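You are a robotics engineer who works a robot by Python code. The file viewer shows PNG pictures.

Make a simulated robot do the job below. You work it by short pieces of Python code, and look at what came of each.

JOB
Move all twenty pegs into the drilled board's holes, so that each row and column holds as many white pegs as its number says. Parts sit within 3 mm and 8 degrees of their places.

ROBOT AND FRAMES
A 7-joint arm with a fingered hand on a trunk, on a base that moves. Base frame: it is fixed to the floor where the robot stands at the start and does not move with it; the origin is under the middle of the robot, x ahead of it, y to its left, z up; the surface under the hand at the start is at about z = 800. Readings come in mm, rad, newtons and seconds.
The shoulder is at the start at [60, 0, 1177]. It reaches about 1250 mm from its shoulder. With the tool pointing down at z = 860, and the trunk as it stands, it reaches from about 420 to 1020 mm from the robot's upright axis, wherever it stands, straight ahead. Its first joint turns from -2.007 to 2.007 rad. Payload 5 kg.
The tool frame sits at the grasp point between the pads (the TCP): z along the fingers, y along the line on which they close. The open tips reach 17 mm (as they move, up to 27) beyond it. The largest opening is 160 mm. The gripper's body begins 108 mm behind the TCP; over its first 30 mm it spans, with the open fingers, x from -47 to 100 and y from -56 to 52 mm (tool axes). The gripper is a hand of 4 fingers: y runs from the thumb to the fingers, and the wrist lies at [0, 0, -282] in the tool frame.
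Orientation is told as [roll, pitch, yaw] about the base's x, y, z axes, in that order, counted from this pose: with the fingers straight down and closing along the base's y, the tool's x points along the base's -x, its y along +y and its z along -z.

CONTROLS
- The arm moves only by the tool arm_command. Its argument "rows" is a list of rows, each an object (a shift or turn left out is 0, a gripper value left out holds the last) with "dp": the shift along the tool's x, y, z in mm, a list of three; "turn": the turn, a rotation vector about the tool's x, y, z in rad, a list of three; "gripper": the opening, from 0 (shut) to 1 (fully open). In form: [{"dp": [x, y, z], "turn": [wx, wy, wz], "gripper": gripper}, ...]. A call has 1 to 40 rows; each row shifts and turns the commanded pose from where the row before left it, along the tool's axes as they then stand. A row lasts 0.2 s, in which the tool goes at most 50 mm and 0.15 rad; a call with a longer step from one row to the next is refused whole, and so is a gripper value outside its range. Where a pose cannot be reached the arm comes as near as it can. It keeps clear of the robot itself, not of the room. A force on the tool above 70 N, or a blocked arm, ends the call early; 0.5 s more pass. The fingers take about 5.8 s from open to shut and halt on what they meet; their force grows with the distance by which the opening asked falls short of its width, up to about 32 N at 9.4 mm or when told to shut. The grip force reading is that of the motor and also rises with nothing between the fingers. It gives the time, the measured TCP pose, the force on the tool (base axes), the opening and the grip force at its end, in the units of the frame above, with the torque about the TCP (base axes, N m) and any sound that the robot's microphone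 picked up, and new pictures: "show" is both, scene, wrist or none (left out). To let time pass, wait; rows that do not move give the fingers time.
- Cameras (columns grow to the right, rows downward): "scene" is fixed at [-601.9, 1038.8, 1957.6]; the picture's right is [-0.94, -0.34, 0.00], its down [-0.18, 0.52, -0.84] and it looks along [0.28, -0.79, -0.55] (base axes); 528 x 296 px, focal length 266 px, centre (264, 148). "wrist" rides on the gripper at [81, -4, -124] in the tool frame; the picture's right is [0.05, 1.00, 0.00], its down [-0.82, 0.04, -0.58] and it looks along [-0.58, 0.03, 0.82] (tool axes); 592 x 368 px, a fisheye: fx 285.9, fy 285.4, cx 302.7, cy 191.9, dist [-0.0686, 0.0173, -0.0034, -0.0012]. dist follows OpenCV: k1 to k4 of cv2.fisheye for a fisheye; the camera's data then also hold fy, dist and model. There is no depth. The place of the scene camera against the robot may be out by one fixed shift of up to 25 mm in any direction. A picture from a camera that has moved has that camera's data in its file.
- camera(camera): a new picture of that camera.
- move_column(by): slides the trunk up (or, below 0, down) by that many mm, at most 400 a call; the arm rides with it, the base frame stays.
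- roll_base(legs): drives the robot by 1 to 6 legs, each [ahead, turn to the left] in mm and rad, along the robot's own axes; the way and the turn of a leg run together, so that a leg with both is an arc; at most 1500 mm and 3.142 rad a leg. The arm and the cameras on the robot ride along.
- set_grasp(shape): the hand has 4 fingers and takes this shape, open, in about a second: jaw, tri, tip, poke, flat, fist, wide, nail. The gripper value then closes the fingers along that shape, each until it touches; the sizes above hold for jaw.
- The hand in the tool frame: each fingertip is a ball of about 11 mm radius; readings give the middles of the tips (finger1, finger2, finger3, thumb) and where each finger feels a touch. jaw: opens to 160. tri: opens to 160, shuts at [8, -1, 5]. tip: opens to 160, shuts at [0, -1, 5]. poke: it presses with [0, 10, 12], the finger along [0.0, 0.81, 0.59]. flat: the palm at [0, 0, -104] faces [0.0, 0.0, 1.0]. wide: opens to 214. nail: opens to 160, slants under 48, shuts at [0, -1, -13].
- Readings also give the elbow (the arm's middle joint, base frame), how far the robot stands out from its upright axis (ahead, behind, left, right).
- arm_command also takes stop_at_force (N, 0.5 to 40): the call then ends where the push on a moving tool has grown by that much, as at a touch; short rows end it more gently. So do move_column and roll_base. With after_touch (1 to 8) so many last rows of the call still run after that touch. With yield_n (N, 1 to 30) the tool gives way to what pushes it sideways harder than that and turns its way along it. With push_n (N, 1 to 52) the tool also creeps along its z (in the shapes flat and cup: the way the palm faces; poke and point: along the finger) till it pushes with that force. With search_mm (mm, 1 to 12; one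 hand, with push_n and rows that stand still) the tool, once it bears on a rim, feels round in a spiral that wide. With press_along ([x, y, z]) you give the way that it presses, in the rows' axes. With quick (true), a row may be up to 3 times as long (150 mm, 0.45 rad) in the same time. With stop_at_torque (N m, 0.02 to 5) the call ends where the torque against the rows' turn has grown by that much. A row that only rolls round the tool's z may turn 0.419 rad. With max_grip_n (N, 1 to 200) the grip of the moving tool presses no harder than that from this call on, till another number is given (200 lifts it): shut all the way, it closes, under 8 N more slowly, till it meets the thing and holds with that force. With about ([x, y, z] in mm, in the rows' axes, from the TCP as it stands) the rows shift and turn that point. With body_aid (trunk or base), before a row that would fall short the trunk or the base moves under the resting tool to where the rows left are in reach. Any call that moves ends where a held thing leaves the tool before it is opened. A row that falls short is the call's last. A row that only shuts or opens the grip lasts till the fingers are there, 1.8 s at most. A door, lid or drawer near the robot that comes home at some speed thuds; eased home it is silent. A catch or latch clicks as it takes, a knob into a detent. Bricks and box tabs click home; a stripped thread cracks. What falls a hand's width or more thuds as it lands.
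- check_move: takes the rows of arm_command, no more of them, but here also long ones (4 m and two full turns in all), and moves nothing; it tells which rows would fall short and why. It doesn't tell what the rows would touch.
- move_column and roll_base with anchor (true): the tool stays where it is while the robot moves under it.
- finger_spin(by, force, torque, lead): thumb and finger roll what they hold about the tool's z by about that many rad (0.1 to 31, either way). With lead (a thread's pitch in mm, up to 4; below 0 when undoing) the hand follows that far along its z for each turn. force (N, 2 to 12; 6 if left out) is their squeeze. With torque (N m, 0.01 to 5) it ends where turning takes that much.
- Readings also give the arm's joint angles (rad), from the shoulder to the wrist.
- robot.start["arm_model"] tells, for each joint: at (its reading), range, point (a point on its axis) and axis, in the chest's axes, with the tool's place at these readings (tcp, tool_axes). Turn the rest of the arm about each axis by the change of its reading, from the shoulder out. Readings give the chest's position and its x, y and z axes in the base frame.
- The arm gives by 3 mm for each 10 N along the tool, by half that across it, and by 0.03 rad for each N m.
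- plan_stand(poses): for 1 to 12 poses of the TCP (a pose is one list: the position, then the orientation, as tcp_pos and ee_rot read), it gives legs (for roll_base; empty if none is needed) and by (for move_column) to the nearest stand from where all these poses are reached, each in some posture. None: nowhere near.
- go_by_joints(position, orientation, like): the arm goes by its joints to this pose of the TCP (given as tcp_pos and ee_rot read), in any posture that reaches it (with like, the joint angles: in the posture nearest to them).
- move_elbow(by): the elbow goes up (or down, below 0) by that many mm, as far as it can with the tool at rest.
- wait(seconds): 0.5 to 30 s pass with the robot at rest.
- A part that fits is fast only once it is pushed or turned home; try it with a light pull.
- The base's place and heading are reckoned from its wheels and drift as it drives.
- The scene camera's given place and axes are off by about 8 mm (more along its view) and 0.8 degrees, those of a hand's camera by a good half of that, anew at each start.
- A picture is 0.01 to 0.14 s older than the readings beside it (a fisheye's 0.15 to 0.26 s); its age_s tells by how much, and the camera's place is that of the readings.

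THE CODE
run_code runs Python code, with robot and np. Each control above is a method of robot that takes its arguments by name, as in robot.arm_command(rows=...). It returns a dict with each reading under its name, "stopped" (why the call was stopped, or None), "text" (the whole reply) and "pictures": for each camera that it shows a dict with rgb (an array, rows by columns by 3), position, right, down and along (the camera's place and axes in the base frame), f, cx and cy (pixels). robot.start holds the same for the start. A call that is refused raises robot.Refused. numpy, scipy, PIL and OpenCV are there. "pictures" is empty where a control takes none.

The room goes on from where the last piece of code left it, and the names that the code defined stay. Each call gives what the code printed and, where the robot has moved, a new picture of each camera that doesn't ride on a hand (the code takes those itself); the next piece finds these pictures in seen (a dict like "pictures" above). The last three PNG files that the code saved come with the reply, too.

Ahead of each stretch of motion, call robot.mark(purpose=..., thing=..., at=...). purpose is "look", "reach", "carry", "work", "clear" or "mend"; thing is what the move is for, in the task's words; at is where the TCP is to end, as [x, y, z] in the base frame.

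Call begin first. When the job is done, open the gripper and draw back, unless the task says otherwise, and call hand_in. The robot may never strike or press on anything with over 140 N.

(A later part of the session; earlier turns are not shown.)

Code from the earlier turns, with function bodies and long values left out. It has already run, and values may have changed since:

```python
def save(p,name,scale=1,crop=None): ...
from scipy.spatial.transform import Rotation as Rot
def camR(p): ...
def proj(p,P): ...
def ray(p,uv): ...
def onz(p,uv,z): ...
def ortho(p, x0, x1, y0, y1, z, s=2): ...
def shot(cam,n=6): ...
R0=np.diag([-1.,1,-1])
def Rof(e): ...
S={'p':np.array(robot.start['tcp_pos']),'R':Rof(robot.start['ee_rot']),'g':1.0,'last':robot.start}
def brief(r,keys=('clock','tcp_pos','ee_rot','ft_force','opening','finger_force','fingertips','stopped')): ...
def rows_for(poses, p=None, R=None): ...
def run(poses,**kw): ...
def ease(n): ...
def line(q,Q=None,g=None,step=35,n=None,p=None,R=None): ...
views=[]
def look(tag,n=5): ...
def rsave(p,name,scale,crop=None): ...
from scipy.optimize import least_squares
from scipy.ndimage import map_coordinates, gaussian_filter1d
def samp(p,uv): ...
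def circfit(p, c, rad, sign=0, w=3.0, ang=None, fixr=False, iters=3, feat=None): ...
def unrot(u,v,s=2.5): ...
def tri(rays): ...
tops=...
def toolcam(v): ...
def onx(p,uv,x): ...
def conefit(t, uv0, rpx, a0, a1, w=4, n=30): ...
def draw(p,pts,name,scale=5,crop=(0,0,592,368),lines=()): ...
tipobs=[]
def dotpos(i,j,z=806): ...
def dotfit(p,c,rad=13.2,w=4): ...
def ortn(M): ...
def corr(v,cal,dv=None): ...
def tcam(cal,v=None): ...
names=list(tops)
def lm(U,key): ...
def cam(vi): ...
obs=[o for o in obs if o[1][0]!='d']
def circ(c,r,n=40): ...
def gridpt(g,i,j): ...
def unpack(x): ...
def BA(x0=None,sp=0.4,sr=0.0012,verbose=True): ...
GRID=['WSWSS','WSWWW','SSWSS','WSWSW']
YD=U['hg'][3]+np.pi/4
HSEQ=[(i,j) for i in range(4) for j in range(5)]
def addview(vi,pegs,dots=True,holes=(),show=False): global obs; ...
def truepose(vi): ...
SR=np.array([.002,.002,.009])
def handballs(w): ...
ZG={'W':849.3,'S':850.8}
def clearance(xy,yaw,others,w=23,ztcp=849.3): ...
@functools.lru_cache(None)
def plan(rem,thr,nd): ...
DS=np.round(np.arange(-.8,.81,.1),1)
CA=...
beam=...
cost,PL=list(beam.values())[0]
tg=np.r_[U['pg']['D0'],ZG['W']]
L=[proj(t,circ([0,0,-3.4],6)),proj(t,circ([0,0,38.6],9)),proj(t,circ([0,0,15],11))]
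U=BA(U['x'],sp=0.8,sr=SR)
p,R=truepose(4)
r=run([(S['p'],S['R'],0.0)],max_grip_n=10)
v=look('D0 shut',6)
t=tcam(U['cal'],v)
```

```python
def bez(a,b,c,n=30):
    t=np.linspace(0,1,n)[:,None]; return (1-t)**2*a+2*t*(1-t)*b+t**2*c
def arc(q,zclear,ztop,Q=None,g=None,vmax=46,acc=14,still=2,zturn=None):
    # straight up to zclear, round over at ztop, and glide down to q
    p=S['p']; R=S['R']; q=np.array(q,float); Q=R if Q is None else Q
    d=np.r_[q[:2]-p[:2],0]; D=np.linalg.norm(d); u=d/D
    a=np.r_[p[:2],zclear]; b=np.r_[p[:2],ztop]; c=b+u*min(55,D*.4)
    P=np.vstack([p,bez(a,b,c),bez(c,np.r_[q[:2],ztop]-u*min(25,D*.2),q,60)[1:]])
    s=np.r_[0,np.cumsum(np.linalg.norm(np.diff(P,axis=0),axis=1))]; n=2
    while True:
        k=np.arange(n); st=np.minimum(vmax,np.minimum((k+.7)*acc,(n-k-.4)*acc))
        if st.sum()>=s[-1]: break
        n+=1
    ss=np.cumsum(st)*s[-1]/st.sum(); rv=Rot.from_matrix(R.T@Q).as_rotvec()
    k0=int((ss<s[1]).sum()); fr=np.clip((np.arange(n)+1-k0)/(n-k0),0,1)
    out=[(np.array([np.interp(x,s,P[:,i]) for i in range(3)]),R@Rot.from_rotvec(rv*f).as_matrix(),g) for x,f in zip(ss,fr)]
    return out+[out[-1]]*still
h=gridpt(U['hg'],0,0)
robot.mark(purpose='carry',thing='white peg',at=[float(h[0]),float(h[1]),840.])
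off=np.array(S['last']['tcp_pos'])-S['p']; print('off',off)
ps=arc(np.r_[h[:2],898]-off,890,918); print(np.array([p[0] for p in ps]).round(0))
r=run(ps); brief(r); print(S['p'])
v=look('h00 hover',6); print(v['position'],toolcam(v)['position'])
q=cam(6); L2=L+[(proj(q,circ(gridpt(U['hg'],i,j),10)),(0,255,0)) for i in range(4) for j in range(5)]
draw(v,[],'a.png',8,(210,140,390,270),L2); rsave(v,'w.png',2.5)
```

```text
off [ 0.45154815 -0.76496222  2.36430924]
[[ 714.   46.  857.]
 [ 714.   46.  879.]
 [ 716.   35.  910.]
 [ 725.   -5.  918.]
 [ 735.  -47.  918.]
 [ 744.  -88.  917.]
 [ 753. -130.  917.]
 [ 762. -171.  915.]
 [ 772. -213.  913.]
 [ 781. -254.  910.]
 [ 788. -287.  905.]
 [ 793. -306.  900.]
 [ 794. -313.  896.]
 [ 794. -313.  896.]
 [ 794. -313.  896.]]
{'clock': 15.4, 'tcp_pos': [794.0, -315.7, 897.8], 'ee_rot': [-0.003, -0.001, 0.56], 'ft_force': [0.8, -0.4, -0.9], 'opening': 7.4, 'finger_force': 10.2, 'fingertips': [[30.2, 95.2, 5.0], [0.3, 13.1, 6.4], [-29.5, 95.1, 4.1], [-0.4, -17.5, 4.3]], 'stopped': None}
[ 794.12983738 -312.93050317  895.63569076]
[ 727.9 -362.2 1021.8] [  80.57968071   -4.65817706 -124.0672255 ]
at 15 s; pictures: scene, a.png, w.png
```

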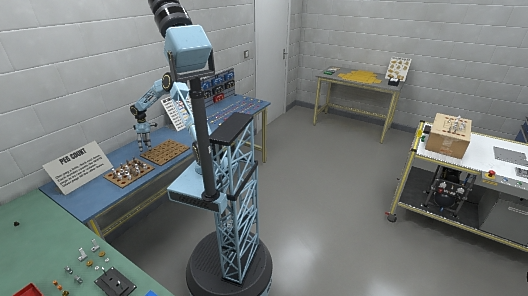

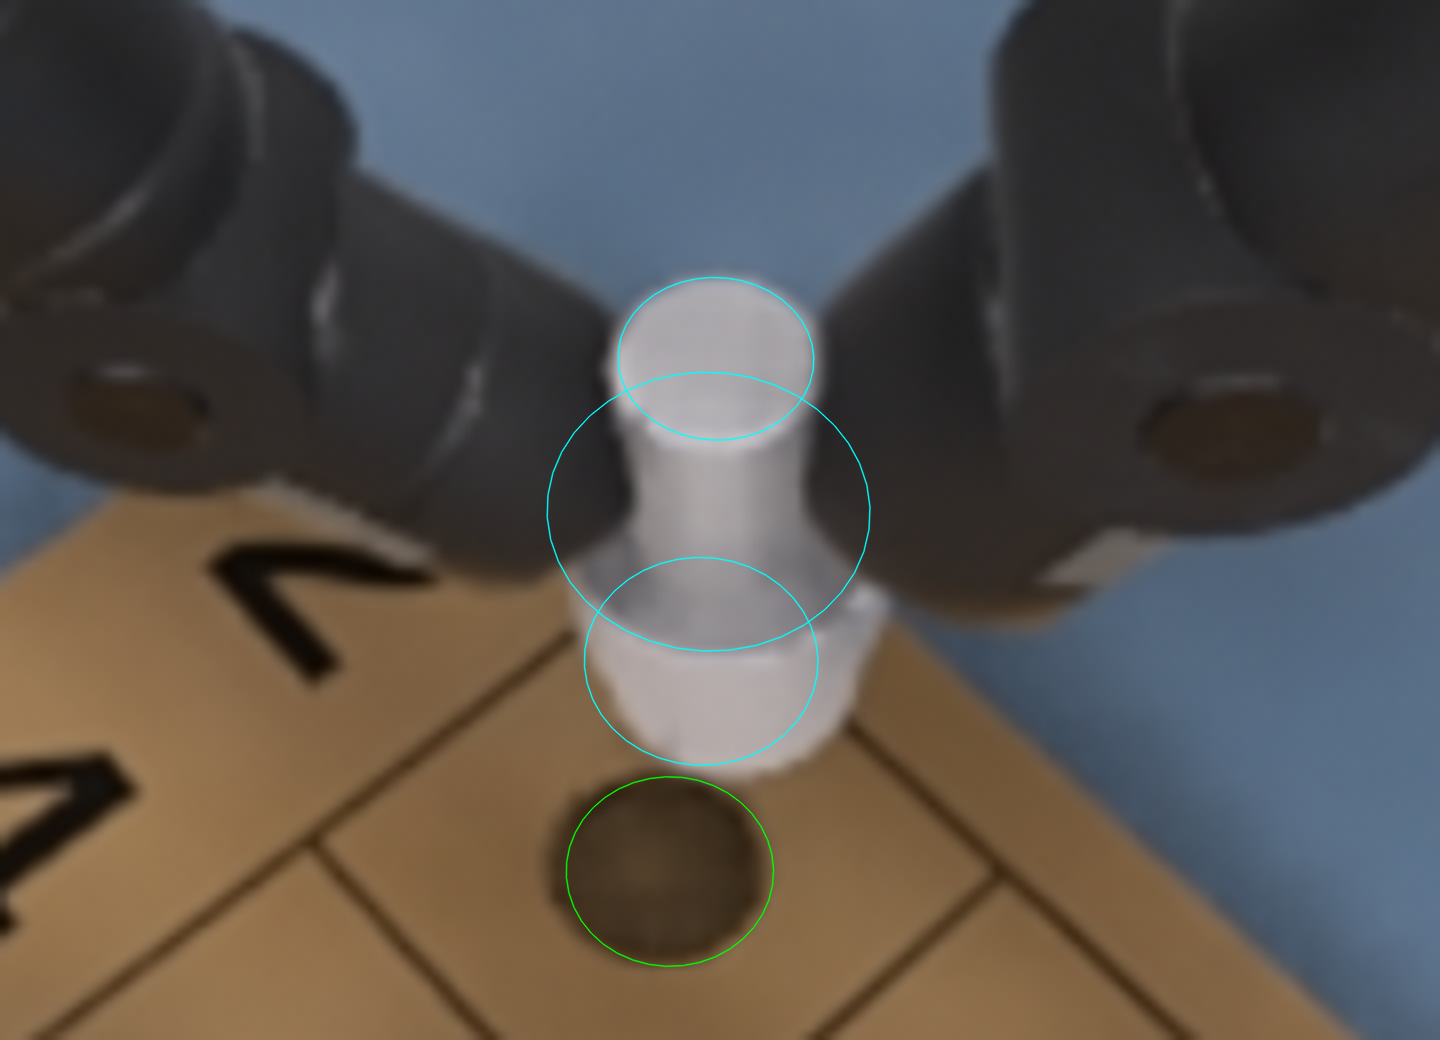

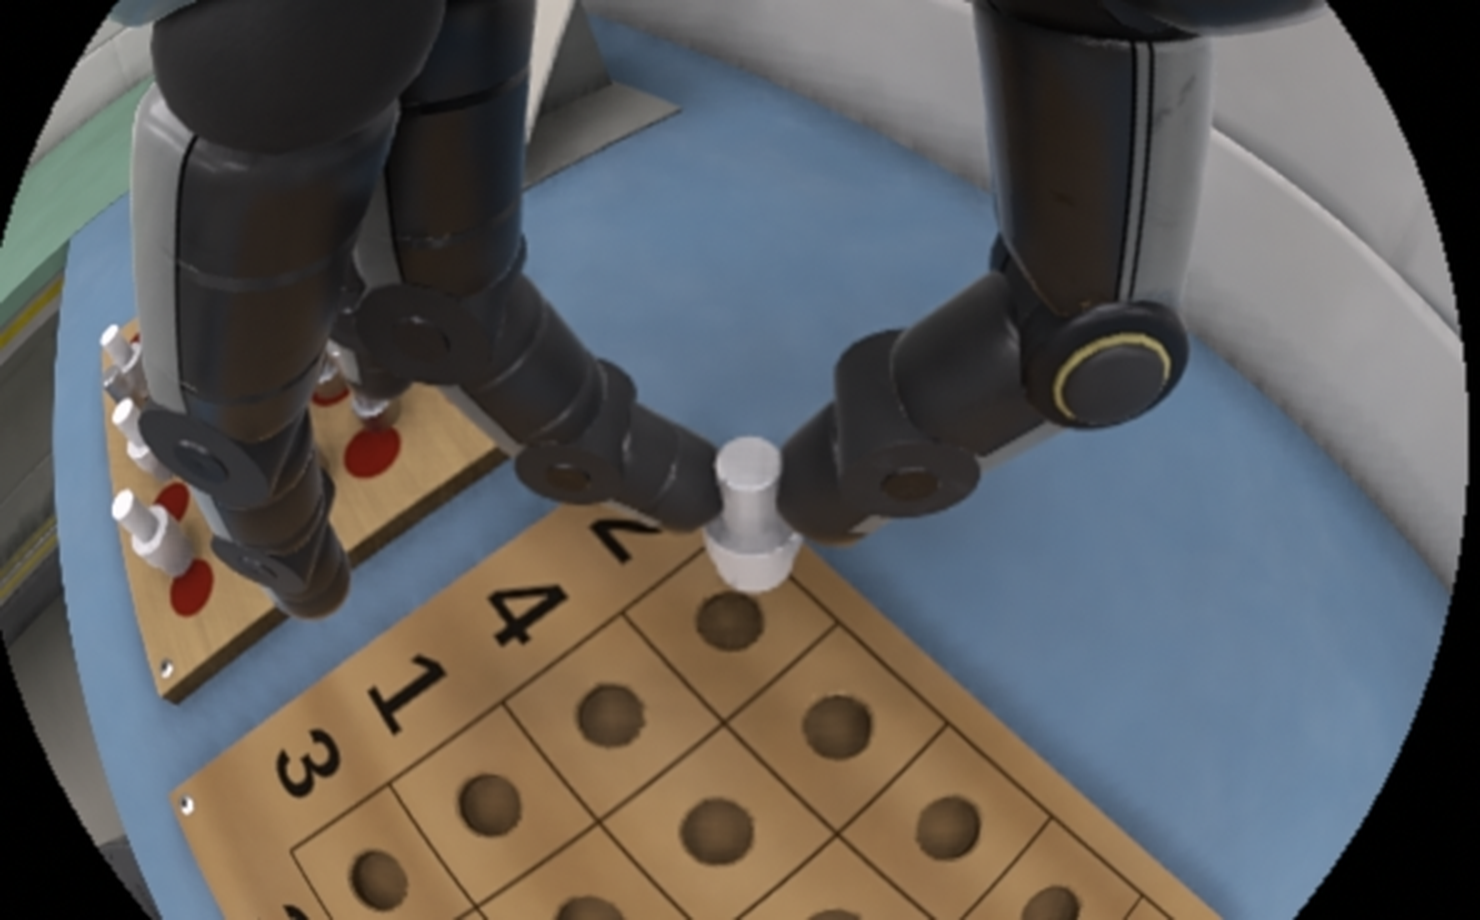

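```python
print(views[4]['position'],views[5]['position'],camR(views[4]),camR(views[5]))
VP={0:(.5,.0015,.002),1:(1.5,.002,.004),2:(2,.002,.004),3:(2,.002,.03),4:(3,.002,.004)}
def BA(x0,verbose=True):
    vs=sorted({o[0] for o in obs}); by={v:[o for o in obs if o[0]==v] for v in vs}
    pr=np.array([VP.get(v,(.6,.0015,.003)) for v in vs]); SD=np.c_[pr[:,0],pr[:,0],pr[:,0],pr[:,1],pr[:,1],pr[:,2]]
    x0=np.r_[x0[:60],np.zeros(6*len(vs))]
    def res(x):
        U=unpack(x); out=[]
        for n,v in enumerate(vs):
            q=corr(views[v],U['cal'],U['dv'][n])
            out.append(((proj(q,np.array([lm(U,o[1]) for o in by[v]]))-np.array([o[2] for o in by[v]]))/0.2).ravel())
        t=tcam(U['cal'])
        for vi,fi,c in tipobs:
            P=views[vi]['tips'][fi].copy(); P[0]=0
            out.append((proj(t,P)-c)/(1.0 if fi==1 else 1.5))
        out+= [U['cal'][:3]/5,U['cal'][3:]/0.009,(U['dv']/SD).ravel(),[(U['hg'][4]-U['hg'][5])/0.05]]
        return np.concatenate(out)
    s=least_squares(res,x0,loss='soft_l1',f_scale=2,x_scale='jac')
    U=unpack(s.x); U['x']=s.x; U['vs']=vs; sd=np.sqrt(np.diag(np.linalg.inv(s.jac.T@s.jac)))
    if verbose:
        n=2*len(obs); print('rms px',np.sqrt(np.mean(s.fun[:n]**2))*.2,'tips',s.fun[n:n+2*len(tipobs)].round(1))
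        print('cal',U['cal'].round(4),sd[:6].round(4)); print('tool cam',tcam(U['cal'])['position'].round(2)); print('hg',U['hg'].round(3),sd[6:12].round(3)); print('dg',U['dg'].round(3),sd[12:18].round(3)); print(U['zt']); print(U['dv'].round(4)[-8:])
    return U
left=[n for n in names if n!='D0']; ALLH=list(HSEQ)
addview(5,left); addview(6,['D4'],holes=ALLH,show=True); U=BA(U['x']); addview(6,['D4'],holes=ALLH,show=True); U=BA(U['x'])
for vi in U['vs']:
    p,R=truepose(vi); print(vi,p.round(1),views[vi]['tcp'],Rot.from_matrix(R@R0).as_euler('xyz').round(4),views[vi]['rot'])
for vi in (4,5,6):
    t=tcam(U['cal'],views[vi]); zf=truepose(5)[0][2]-U['dg'][2]
    f=circfit(t,[0,-1.5,zf],9,0,w=2.5,ang=np.radians(np.linspace(-70,70,30))); ft=circfit(t,[0,0,zf-42],6.2,-1,w=2)
    print(vi,f['c'].round(2),round(f['r'],2),f['inl'],ft['c'].round(2),ft['r'])
draw(v,list(proj(t,f['E'])),'a.png',12,(260,165,340,270),[proj(t,circ(f['c'],f['r']))]);
```

```text
[649.5  -0.3 971.4] [648.8  -1.5 974. ] [[-0.5724  0.82   -0.003 ]
 [ 0.667   0.4677  0.5801]
 [ 0.477   0.33   -0.8146]] [[-0.5746  0.8184 -0.0043]
 [ 0.6647  0.4697  0.5809]
 [ 0.4774  0.3308 -0.814 ]]
d 1 4 [-0.3  2.7  0. ] 13.02 53
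d 3 4 [-1.3  3.2  0. ] 13.16 50
h (0, 0) [-0.4  1.3  0. ] 10.4 0.79
h (0, 1) [-0.8  0.9  0. ] 10.33 0.88
h (0, 2) [-0.8  0.7  0. ] 10.21 0.96
h (1, 0) [-0.9  1.4  0. ] 10.14 0.88
h (1, 1) [-1.1  1.3  0. ] 10.37 0.88
h (2, 0) [-1.2  1.6  0. ] 10.07 1.0
h (3, 0) [-1.6  1.8  0. ] 10.16 0.96
rms px 0.08372396110732837 tips [ 0.6 -0.2 -0.6  0.7 -0.1 -0.9  0.2  0.2 -0.6 -0.4  0.1  1.1]
cal [ 4.3512  0.187   5.0057  0.0038 -0.0051 -0.0028] [0.3567 0.3425 0.8922 0.0013 0.0014 0.0018]
tool cam [  78.17    0.5  -120.03]
hg [ 793.352 -313.483  812.913   -0.228   46.957   46.961] [0.769 0.629 0.964 0.002 0.085 0.084]
dg [858.081  12.558 812.002  -0.228  50.005  48.026] [0.823 0.72  0.97  0.002 0.117 0.11 ]
{'W': np.float64(853.9982825909901), 'S': np.float64(856.239609624096)}
[[ 0.1632  0.216   0.0992 -0.0007  0.0008 -0.0004]
 [ 0.6897 -1.3103  1.6481 -0.0001  0.001   0.0008]
 [ 1.1514 -0.059  -1.0391  0.0007 -0.0006 -0.0016]
 [-1.7252  0.7215  1.8717 -0.0001 -0.      0.0293]
 [-1.1158 -0.9706  4.3293  0.      0.      0.0001]
 [-0.4002  0.1533 -0.4565 -0.0002 -0.0011  0.0025]
 [ 0.1277 -0.2926 -0.1503  0.0006  0.0002 -0.0001]]
D4 [-0.2  0.   0. ] 6.6 1.0
d 1 4 [ 0. -0.  0.] 12.86 53
d 3 4 [-0.1  0.1  0. ] 12.99 50
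h (0, 0) [ 0.1 -0.   0. ] 10.28 0.81
h (0, 1) [-0.1 -0.1  0. ] 10.21 0.85
h (0, 2) [0.1 0.  0. ] 10.09 0.96
h (1, 0) [ 0. -0.  0.] 10.02 0.88
h (1, 1) [-0.1  0.2  0. ] 10.25 0.88
h (2, 0) [ 0. -0.  0.] 9.96 1.0
h (3, 0) [-0.1 -0.   0. ] 10.04 0.96
rms px 0.08387259551765582 tips [ 0.6 -0.2 -0.6  0.7 -0.1 -0.9  0.2  0.3 -0.6 -0.4  0.1  1.1]
cal [ 4.3494  0.1806  4.9956  0.0038 -0.0051 -0.0029] [0.3565 0.3421 0.8924 0.0013 0.0014 0.0018]
tool cam [  78.18    0.5  -120.03]
hg [ 793.357 -313.516  812.908   -0.228   46.959   46.963] [0.769 0.627 0.961 0.002 0.085 0.083]
dg [858.127  12.551 811.985  -0.228  50.017  48.032] [0.819 0.72  0.969 0.002 0.116 0.109]
{'W': np.float64(854.0127609706076), 'S': np.float64(856.2500145991112)}
[[ 0.1521  0.2229  0.1002 -0.0007  0.0007 -0.0004]
 [ 0.6537 -1.3323  1.6552 -0.0002  0.0011  0.0007]
 [ 1.1326 -0.0732 -1.011   0.0007 -0.0006 -0.0017]
 [-1.7379  0.707   1.888  -0.0002  0.0001  0.0291]
 [-1.1217 -0.9818  4.3467  0.      0.0001 -0.    ]
 [-0.4057  0.143  -0.4415 -0.0002 -0.0011  0.0024]
 [ 0.1564 -0.2856 -0.169   0.0007  0.0001  0.0001]]
0 [ 489.7 -376.1 1054.7] [ 489.7 -375.4 1054.8] [0.0003 0.0013 0.0011] [0.    0.003 0.002]
1 [690.5 -71.6 977.3] [690.7 -70.5 975.3] [-0.001   0.0004 -0.2285] [-0.002  0.    -0.229]
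2 [707.9  36.2 913.2] [706.8  36.4 912.8] [-0.001  -0.0001 -0.2273] [ 0.     0.    -0.229]
3 [716.1  43.1 888.9] [716.   43.4 886.5] [-0.0031 -0.0001  0.5334] [-0.003 -0.003  0.561]
4 [715.3  44.9 851.9] [715.   45.  848.6] [-0.003  -0.0017  0.5591] [-0.004 -0.003  0.558]
5 [715.3  44.8 849.7] [714.2  45.3 849.9] [-0.0034 -0.0019  0.5594] [-0.004 -0.001  0.56 ]
6 [ 794.8 -316.2  897.7] [ 794.  -315.7  897.8] [-0.0023 -0.0015  0.5604] [-0.003 -0.001  0.56 ]
4 [ 0.63 -0.58 37.72] 9.59 1.0 [ 1.52 -0.71 -4.28] 6.3237881719209215
5 [-0.03 -1.67 37.72] 9.65 1.0 [ 0.15 -0.81 -4.28] 6.462496306403244
6 [ 0.99 -2.47 37.72] 9.45 1.0 [ 1.1  -0.15 -4.28] 6.415873188267633
at 15 s; pictures: a.png
```

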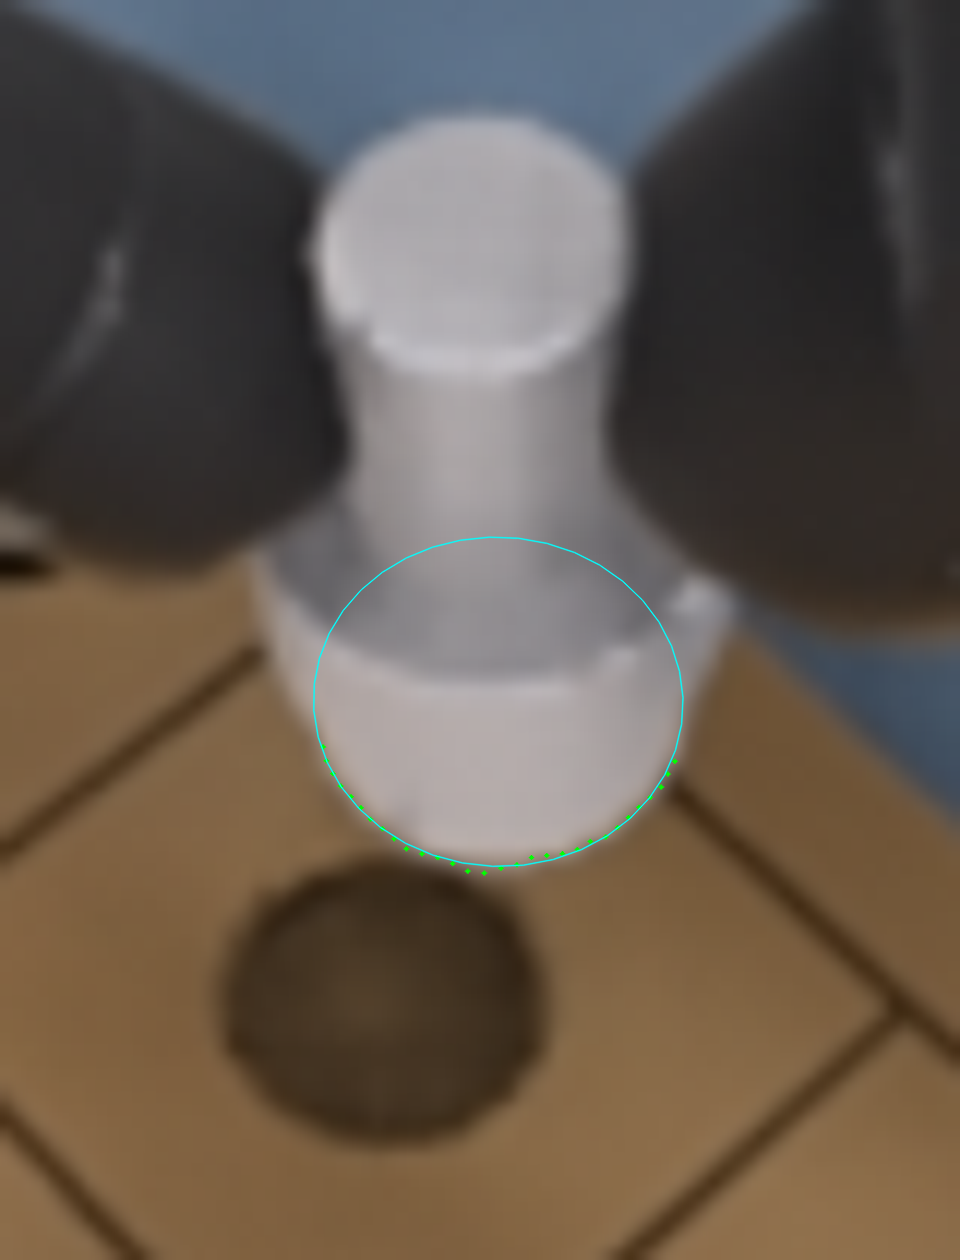

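```python
HT={'W':42.,'S':44.}; ZT={'W':854.,'S':856.}
def heldW(v):
    t=tcam(U['cal'],v); zf=39
    f=circfit(t,[0.3,-2,zf],9.45,w=3.5,ang=np.radians(np.linspace(-70,70,30)),fixr=True,feat=[0,0,-1],iters=4); ft=circfit(t,[0,0,zf-42],6.3,-1,w=3)
    return solvepeg(t,ft['uv'],f['uv'],42)+(f,ft)
def solvepeg(t,uvt,uvf,H):
    def g(z):
        a=onz(t,uvt,z); b=onz(t,uvf,z+H); s=(6-z)/H; return (a+(b-a)*s)[0]
    z=least_squares(lambda x:g(x[0]),[-3]).x[0]
    return onz(t,uvt,z),onz(t,uvf,z+H)
def upright(R,top,foot):
    a=R@(foot-top); a/=np.linalg.norm(a); ax=np.cross(a,[0,0,-1.]); return Rot.from_rotvec(ax).as_matrix()
top,foot,f,ft=heldW(views[6]); print(top,foot,f['inl'],ft['inl'])
p,R=truepose(6); dR=upright(R,top,foot); h=gridpt(U['hg'],0,0)
tg=h+[0,0,4]-dR@R@foot; print(tg,Rot.from_matrix(dR).as_rotvec())
ps=line(S['p']+tg-p,dR@S['R'],n=4); r=run(ps+[ps[-1]]*2); brief(r)
v=look('h00 mouth',6); addview(7,[],holes=ALLH[1:],show=True); U=BA(U['x'],verbose=False)
top,foot,f,ft=heldW(v); p,R=truepose(7); h=gridpt(U['hg'],0,0); print(top,foot,'tcp',p,'foot-hole',p+R@foot-h,'axis',R@(foot-top))
q=cam(7); t=tcam(U['cal'],v)
draw(v,list(proj(t,f['E'])),'a.png',12,(250,160,350,260),[proj(t,circ(f['c'],f['r'])),(proj(q,circ(h,10.3)),(255,0,255))]);
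```

```text
[-0.05724706 -0.1536313  -2.54176453] [ 0.22423767 -2.49643862 39.45823547] 1.0 0.9583333333333334
[ 793.16592728 -313.28589677  856.44507285] [0.05185703 0.02640588 0.        ]
{'clock': 16.8, 'tcp_pos': [792.6, -311.5, 854.8], 'ee_rot': [0.058, -0.007, 0.56], 'ft_force': [0.4, -0.2, -0.2], 'opening': 7.4, 'finger_force': 10.1, 'fingertips': [[30.2, 95.2, 5.0], [0.3, 13.1, 6.4], [-29.5, 95.1, 4.1], [-0.4, -17.5, 4.3]], 'stopped': None}
d 1 4 [ 0.5 -2.2  0. ] 12.83 35
d 3 4 [ 1.3 -2.4  0. ] 12.94 51
h (0, 1) [ 0.3 -0.9  0. ] 10.1 0.85
h (0, 2) [ 0.6 -0.3  0. ] 9.97 0.96
h (1, 0) [ 0.7 -1.4  0. ] 9.96 0.94
h (1, 1) [ 0.8 -0.8  0. ] 9.87 0.9
h (2, 0) [ 1.1 -1.5  0. ] 9.94 0.94
h (3, 0) [ 1.4 -1.5  0. ] 9.82 1.0
[-0.05331023 -0.10762475 -2.58244915] [ 0.20757443 -2.52124206 39.41755085] tcp [ 793.06651437 -312.75935663  855.37561516] foot-hole [-0.65883695  0.72358811  3.8186457 ] axis [  0.01629548  -0.07722698 -42.07002947]
at 17 s; pictures: scene, a.png
```

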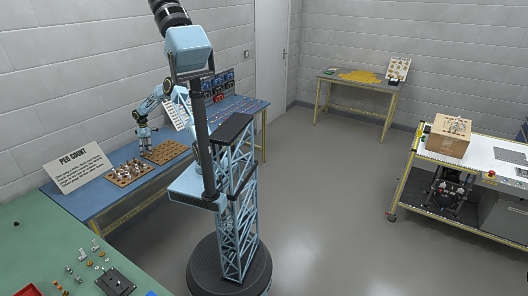

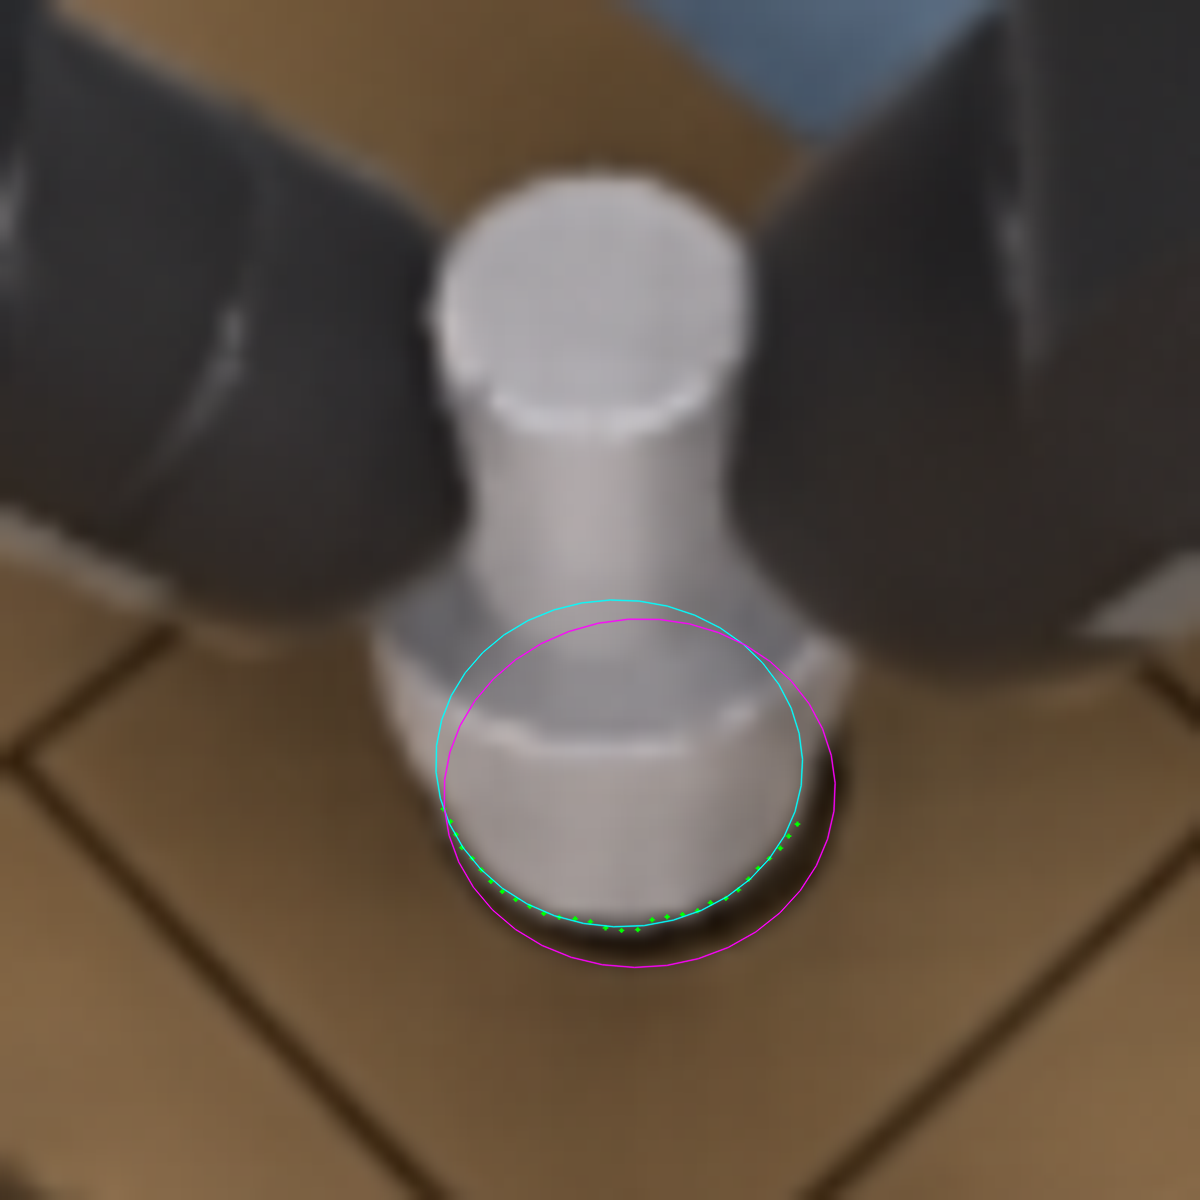

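```python
e=p+R@foot-h; print(U['hg'],U['cal'])
b=S['p']-np.r_[e[:2],0]
ps=[(b-[0,0,d],S['R'],None) for d in (1,3.5,6.5,9.5,12,14,16)]
z0=S['last']['tcp_pos'][2]
r=run(ps,stop_at_force=3); print(r['text'])
v=look('h00 in',6); addview(8,[],holes=ALLH[1:]); VP[8]=(2,.002,.004); U=BA(U['x'],verbose=False)
p,R=truepose(8); h=gridpt(U['hg'],0,0); print('tcp',p,'foot-hole',p+R@foot-h)
q=cam(8); t=tcam(U['cal'],v)
draw(v,[],'a.png',12,(250,160,350,260),[proj(t,circ(top,6.3)),proj(t,circ(foot,9.45)),(proj(q,circ(h,10.3)),(255,0,255))]);
```

```text
[ 793.90810521 -313.75214839  812.0596633    -0.22808778   47.0261339    47.01922161] [ 4.35019968  0.17954991  5.19099743  0.00384103 -0.00521412 -0.00282449]
clock: 18.8
tcp_pos: [793.6, -311.8, 843.3]
ee_rot: [0.056, -0.008, 0.557]
ft_force: [0.4, -0.2, 0.8]
moment: [0.01, 0.04, 0.01]
opening: 7.5
finger_force: 10.2
shape: tip
fingertips: [[30.2, 95.2, 5.0], [0.1, 13.6, 6.7], [-29.5, 95.1, 4.1], [-0.4, -17.5, 4.3]]
touch: [-, [1.2, 6.1, 7.2], -, [1.3, -7.5, 5.8]]
joint angles: [0.703, 1.066, 0.501, 1.323, -0.508, 0.923, -2.232]
elbow: [418.4, -282.6, 1381.6]
joints allow a turn about the tool's z of: [6.109, -1.047]
trunk travel left (down, up): [-532.0, 458.0]
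robot x, y, heading: [1.1, -0.3, 0.0]
stands out: [857.0, 310.0, 350.0, 389.0]
chest position: [-0.6, 0.2, 1176.2]
chest axes: [[1.0, 0.0, -0.0001], [0.0, 1.0, 0.0001], [0.0001, -0.0001, 1.0]]
stopped in row 7: the force on the tool changed by as much as was asked; the commanded pose now lies on the row's line, as far along as the tool got
tcp [ 794.02839229 -313.34349013  843.45957465] foot-hole [ 0.25890812  0.10614766 -8.13833084]
at 19 s; pictures: scene, a.png
```

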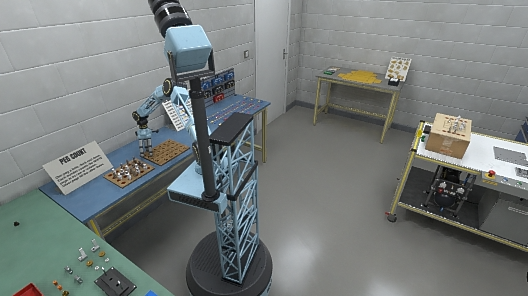

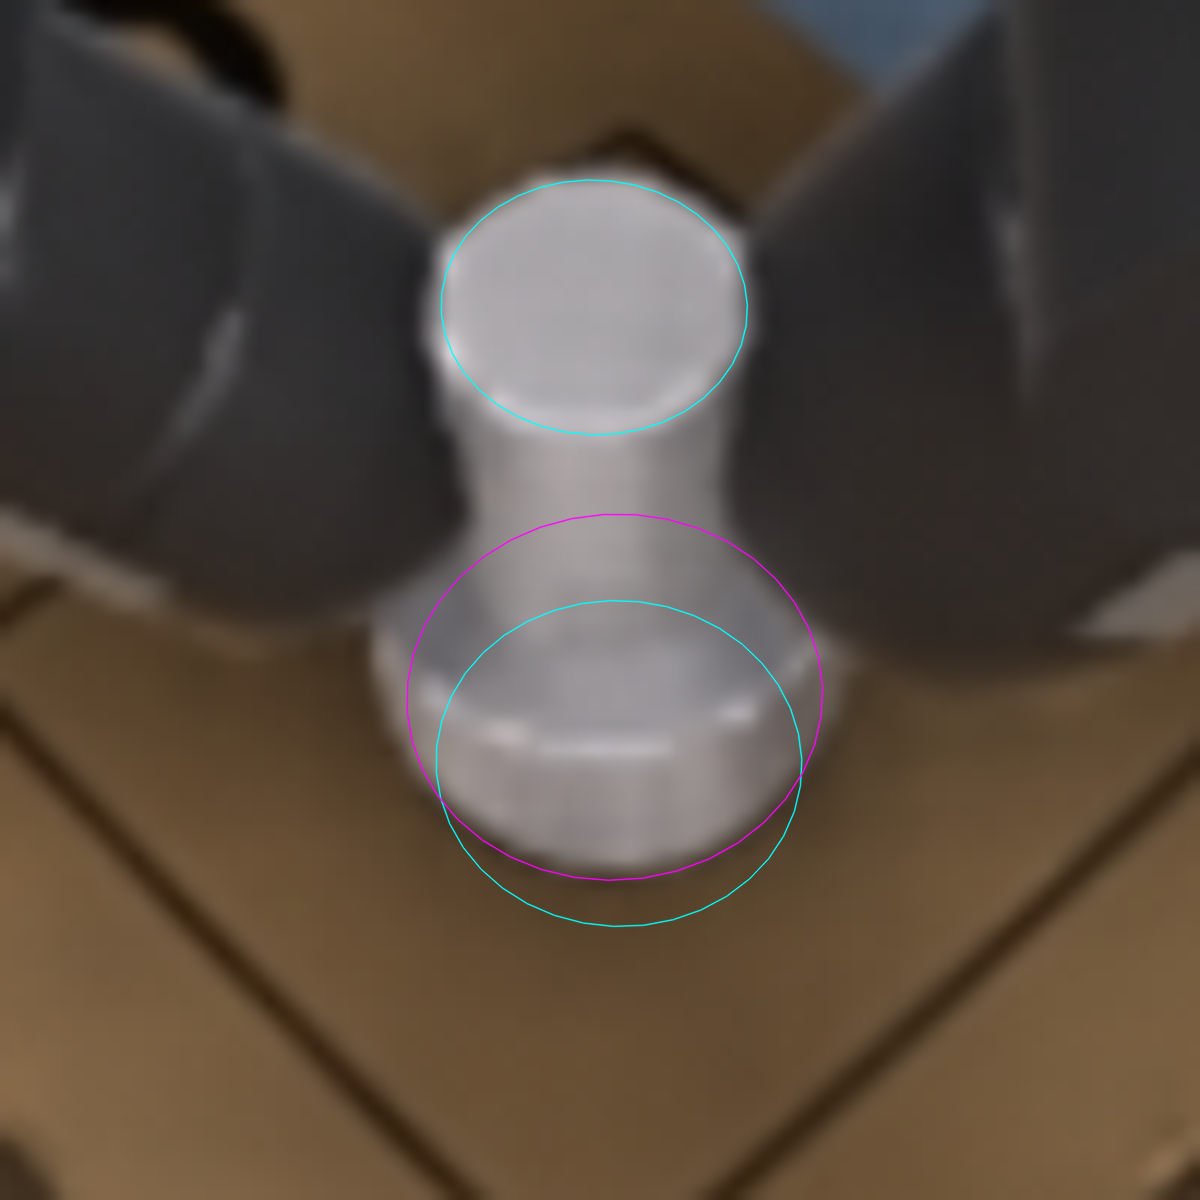

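```python
def handballs(w):
    B=[]
    segs=[((0,w/2+10.6,5.6),(0,w/2+27,-18),11),((0,-w/2-12,3.6),(0,-w/2-22,-22),12.3),((0,14,6.4),(0,33,-17),11),((0,-17.5,4.3),(0,-29,-21),12.3)]
    for sx in (30,-30):
        for y,z in [(124.7,-14.9),(116,-7.3),(106,-.5),(95,5)]: segs.append(((sx,y,z),(sx,y+3,z-30),11))
    for a,b,r in segs:
        for s in np.linspace(0,1,6): B.append([*(np.array(a)*(1-s)+np.array(b)*s),r+2*s])
    return np.array(B)
ZG={'W':849.7,'S':850.7}; print(U['zt'],U['dg'])
DS=np.round(np.arange(-.9,.91,.1),1)
CA=np.array([[[clearance(U['pg'][n],YD+d,[(U['pg'][m],tops[m][0])],ztcp=ZG[tops[n][0]]) if m!=n else 99 for m in names] for d in DS] for n in names])
HO={c:[(i,j) for i in range(4) for j in (4,3,2,1,0) if GRID[i][j]==c and (i,j)!=(0,0)] for c in 'WS'}
def hole_ok(k,filled):
    return all(q in filled for q in [(k[0]-1,k[1]+2),(k[0]-2,k[1]+1)] if 0<=q[0]<4 and 0<=q[1]<5)
beam={frozenset(i for i in range(20) if names[i]!='D0'):(0,())}
for k in range(19):
    nb={}
    for rem,(cost,seq) in beam.items():
        idx=list(rem); filled={s[4] for s in seq}|{(0,0)}
        nx={c:next((h for h in HO[c] if h not in filled and hole_ok(h,filled)),None) for c in 'WS'}
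        for a in idx:
            col=tops[names[a]][0]
            if nx[col] is None: continue
            c=CA[a][:,idx].min(1); cc=np.maximum(0,11-c)**2/4+np.abs(DS)*2; b=cc.argmin()
            tot=cost+cc[b]+(0.002*np.linalg.norm(U['pg'][names[a]]-U['pg'][seq[-1][0]]) if seq else 0); key=rem-{a}
            if key not in nb or nb[key][0]>tot: nb[key]=(tot,seq+((names[a],col,float(DS[b]),round(float(c[b]),1),nx[col]),))
    beam=dict(sorted(nb.items(),key=lambda kv:kv[1][0])[:2500])
cost,PL=list(beam.values())[0]; print(cost)
filled={(0,0):'W'}; F=dict(filled)
for p_ in PL:
    print(p_,round(clearance(gridpt(U['hg'],*p_[4])[:2],YD,[(gridpt(U['hg'],*k)[:2],c) for k,c in F.items()]),1)); F[p_[4]]=p_[1]
# grid lines
def linepts():
    P=[];N=[]
    for a in np.arange(-.5,4,1):
        for b in np.arange(-.5,4.5,1):
            for s in (.15,.3,.5,.7,.85): P.append((a,b+s)); N.append(0)
    for b in np.arange(-.5,5,1):
        for a in np.arange(-.5,3.5,1):
            for s in (.15,.3,.5,.7,.85): P.append((a+s,b)); N.append(1)
    return np.array(P),np.array(N)
LP,LN=linepts()
def lineobs(q,w):
    g=U['hg']; e1=np.array([np.cos(g[3]),np.sin(g[3]),0]); e2=np.array([-e1[1],e1[0],0])
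    P=np.array([gridpt(g,*a) for a in LP]); N=np.where(LN[:,None]==0,e1,e2); T=np.where(LN[:,None]==0,e2,e1)
    u=proj(q,P); ok=(u[:,1]>8)&(u[:,1]<360)&(np.hypot(u[:,0]-302,u[:,1]-190)<265); P,N,T=P[ok],N[ok],T[ok]; ids=np.where(ok)[0]
    rs=np.arange(-w-2.5,w+2.5,.05)
    I=np.mean([samp(q,proj(q,P[:,None]+N[:,None]*rs[None,:,None]+T[:,None]*d)) for d in (-2,-1,0,1,2)],0)
    Y=gaussian_filter1d(I[...,0],5,axis=1); D=gaussian_filter1d(I[...,0],10,axis=1,order=2,mode='nearest')
    k=D[:,50:-50].argmax(1)+50; i=np.arange(len(k)); a=I[i,k-45]; b=I[i,k+45]
    wood=lambda c:(c[:,0]>1.45*c[:,2])&(c[:,0]>70)
    ok=wood(a)&wood(b)&(abs(a[:,0]-b[:,0])<18)&(Y[i,k]<0.85*np.minimum(a[:,0],b[:,0]))&(k>51)&(k<len(rs)-52)
    return P[ok],N[ok],proj(q,(P+N*rs[k][:,None])[ok]),rs[k][ok],ids[ok]
for vi in (6,7,8):
    P,N,uv,d,ids=lineobs(cam(vi),3); print(vi,len(P))
    for ax in (0,1):
        print([(float(a),round(float(np.median(d[m])),2),int(m.sum())) for a in np.arange(-.5,5,1) for m in [(LN[ids]==ax)&(LP[ids,ax]==a)] if m.any()])
```

```text
{'W': np.float64(853.3347206422482), 'S': np.float64(855.580924811178)} [858.62110047  12.88172226 811.27334889  -0.22731296  50.09166941  48.09503982]
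18.137764100324894
('D4', 'W', -0.2, 10.9, (0, 2)) 25.0
('D3', 'W', 0.7, 8.0, (1, 4)) 71.3
('D2', 'S', -0.0, 8.4, (0, 4)) 13.8
('D1', 'W', -0.5, 10.6, (1, 3)) 12.8
('C1', 'W', 0.3, 10.1, (1, 2)) 12.8
('C2', 'S', -0.0, 11.6, (0, 3)) 12.7
('B1', 'W', 0.5, 12.6, (1, 0)) 12.8
('A0', 'W', -0.4, 11.2, (2, 2)) 12.8
('B0', 'S', -0.0, 15.7, (0, 1)) 12.7
('C0', 'W', -0.0, 41.7, (3, 4)) 55.4
('A1', 'S', -0.0, 13.5, (1, 1)) 12.8
('B2', 'W', -0.0, 10.6, (3, 0)) 55.4
('A2', 'S', -0.0, 19.7, (2, 4)) 12.8
('A3', 'S', -0.3, 10.4, (2, 3)) 12.8
('B5', 'S', -0.9, 7.3, (2, 1)) 12.7
('C4', 'S', -0.0, 12.6, (2, 0)) 12.8
('C3', 'W', -0.0, 16.8, (3, 2)) 12.8
('B3', 'S', 0.5, 11.1, (3, 3)) 12.8
('B4', 'S', -0.0, 99.0, (3, 1)) 12.8
6 91
[(-0.5, 0.8, 17), (0.5, 0.25, 13), (1.5, -0.25, 8), (2.5, -0.75, 5), (3.5, -1.2, 2)]
[(-0.5, 0.8, 19), (0.5, 0.35, 15), (1.5, -0.1, 8), (2.5, -0.58, 4)]
7 85
[(-0.5, 0.95, 15), (0.5, 0.3, 13), (1.5, -0.25, 8), (2.5, -0.8, 5), (3.5, -1.35, 2)]
[(-0.5, 0.97, 16), (0.5, 0.5, 14), (1.5, -0.0, 8), (2.5, -0.5, 4)]
8 83
[(-0.5, 0.95, 14), (0.5, 0.3, 13), (1.5, -0.3, 8), (2.5, -0.9, 5), (3.5, -1.5, 2)]
[(-0.5, 1.0, 15), (0.5, 0.5, 14), (1.5, -0.05, 8), (2.5, -0.6, 4)]
at 19 s; pictures: none, as the robot has not moved
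```

```python
LZ=np.array([0,0,1.9]); ZT=dict(U['zt']); ZG={'W':ZT['W']-4.2,'S':ZT['S']-5.}
def lineobs(q,w):
    g=U['hg']; e1=np.array([np.cos(g[3]),np.sin(g[3]),0]); e2=np.array([-e1[1],e1[0],0])
    P=np.array([gridpt(g,*a) for a in LP])+LZ; N=np.where(LN[:,None]==0,e1,e2); T=np.where(LN[:,None]==0,e2,e1)
    u=proj(q,P); ok=(u[:,1]>8)&(u[:,1]<360)&(np.hypot(u[:,0]-302,u[:,1]-190)<265); P,N,T=P[ok],N[ok],T[ok]
    rs=np.arange(-w-2.5,w+2.5,.05)
    I=np.mean([samp(q,proj(q,P[:,None]+N[:,None]*rs[None,:,None]+T[:,None]*d)) for d in (-2,-1,0,1,2)],0)
    Y=gaussian_filter1d(I[...,0],5,axis=1); D=gaussian_filter1d(I[...,0],10,axis=1,order=2,mode='nearest')
    k=D[:,50:-50].argmax(1)+50; i=np.arange(len(k)); a=I[i,k-45]; b=I[i,k+45]
    wood=lambda c:(c[:,0]>1.45*c[:,2])&(c[:,0]>60)
    ok=wood(a)&wood(b)&(abs(a[:,0]-b[:,0])<18)&(Y[i,k]<0.85*np.minimum(a[:,0],b[:,0]))&(k>51)&(k<len(rs)-52)
    return P[ok],N[ok],proj(q,(P+N*rs[k][:,None])[ok])
def posefrom(q):
    t=tcam(U['cal']); R=camR(q).T@camR(t); return q['position']-R@t['position'],R
PSD=np.array([1,1,1,.002,.002,.004])
def loc_board(v):
    dv=np.zeros(6); samp(v,np.zeros((1,2)))
    for w in (4,1.5):
        P,N,uv=lineobs(corr(v,U['cal'],dv),w)
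        f=lambda x:np.r_[((onz(corr(v,U['cal'],x),uv,P[0,2])-P)*N).sum(1)/0.2,x/PSD]
        s=least_squares(f,dv,loss='soft_l1',x_scale=PSD); dv=s.x
    q=corr(v,U['cal'],dv); q['info']=(len(P),round(float(np.median(abs(s.fun[:-6]))*.2),2),dv.round(3)); return q
def loc_src(v,pegs):
    dv=np.zeros(6); samp(v,np.zeros((1,2)))
    for w in (3.5,2):
        q=corr(v,U['cal'],dv); O={}
        ins=lambda P:(lambda u:12<u[1]<356 and np.hypot(u[0]-302,u[1]-190)<265)(proj(q,P))
        for n in pegs:
            P=lm(U,('p',n))
            if ins(P):
                f=circfit(q,P,6.1,-1,w=w)
                if f and f['inl']>0.65 and 5.4<f['r']<6.8 and np.linalg.norm(f['c']-P)<4.5: O[n]=(P,f['uv'])
        for i in range(4):
            for j in range(5):
                P=gridpt(U['dg'],i,j)
                if ins(P):
                    f=dotfit(q,P,13,w=w)
                    if f and 12.4<f['r']<13.6: O[i,j]=(P,f['uv'])
        P=np.array([o[0] for o in O.values()]); uv=np.array([o[1] for o in O.values()])
        f=lambda x:np.r_[((proj(corr(v,U['cal'],x),P)-uv)/0.2).ravel(),x/PSD]
        s=least_squares(f,dv,loss='soft_l1',x_scale=PSD); dv=s.x
    q=corr(v,U['cal'],dv); q['O']=O; q['info']=(len(P),round(float(np.median(abs(s.fun[:-6]))*.2),2),dv.round(3)); return q
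for vi in (6,7,8):
    q=loc_board(views[vi]); p,R=posefrom(q); print(q['info'],p,p+R@foot-h)
GO=23/160; left=[n for n in names if n!='D0']; NM={'W':'white peg','S':'silver peg'}
fl=lambda a:[round(float(x),1) for x in a]
def release(col):
    robot.mark(purpose='clear',thing=NM[col],at=fl(S['p']))
    r=run([(S['p'],S['R'],GO)]); print('released',r['opening'],r['finger_force'],r['fingertips'][0],r['ft_force'],r['stopped'],r.get('sound'))
    assert r['opening']>17
def reach(k,pic=True):
    n,col,d,_,hk=PL[k]; xy=U['pg'][n]
    robot.mark(purpose='reach',thing=NM[col],at=fl([*xy,ZG[col]]))
    r=run(arc([*xy,884],868,902,Rof([0,0,YD+d]))); assert not r['stopped'],r['text']
    v=look(n+' hover',4); q=loc_src(v,left); p,R=posefrom(q); S['p'],S['R']=p,R; S['q']=q
    print(n,'hover',q['info'],'tcp',p.round(1),'tips',r['fingertips'],r.get('sound'))
    print('  pegs off',{m:(onz(q,o[1],o[0][2])-o[0])[:2].round(1).tolist() for m,o in q['O'].items() if m in names})
    if pic: draw(q,[],'reach.png',3,(60,60,560,368),[proj(q,circ(lm(U,('p',m)),6)) for m in left])
S['p'],S['R']=p,R
release('W'); reach(0)
```

```text
(90, 0.0, array([ 0.448, -0.736, -0.629,  0.   ,  0.001,  0.001])) [ 795.22236814 -316.58921567  897.34939904] [ 2.5569793  -5.13591683 45.83617351]
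(85, 0.0, array([-0.482,  0.412,  1.028,  0.   ,  0.   ,  0.001])) [ 793.08865242 -312.82478235  855.49897749] [-0.67256677  0.62442481  3.90111324]
(82, 0.0, array([-0.183, -1.688,  0.366,  0.001,  0.001,  0.001])) [ 794.10464974 -313.443178    843.49114996] [ 0.31405376  0.00410361 -8.10682922]
released 22.6 0.0 [29.7, 125.2, -15.4] [0.0, 0.6, -0.4] None None
D4 hover (14, 0.08, array([ 0.485,  1.662, -0.172,  0.001,  0.   , -0.001])) tcp [ 671.8 -120.8  885.6] tips [[29.6, 124.8, -14.2], [0.9, 21.5, 6.1], [-30.0, 125.3, -14.7], [0.1, -24.1, 4.0]] None
  pegs off {'A0': [0.2, 0.4], 'B1': [-0.2, 0.1], 'B2': [0.2, 0.0], 'B3': [-0.7, -0.5], 'C1': [0.1, 0.2], 'C2': [-0.5, -0.3], 'C3': [0.0, -0.0], 'D4': [0.0, 0.0]}
at 23 s; pictures: scene, reach.png
```

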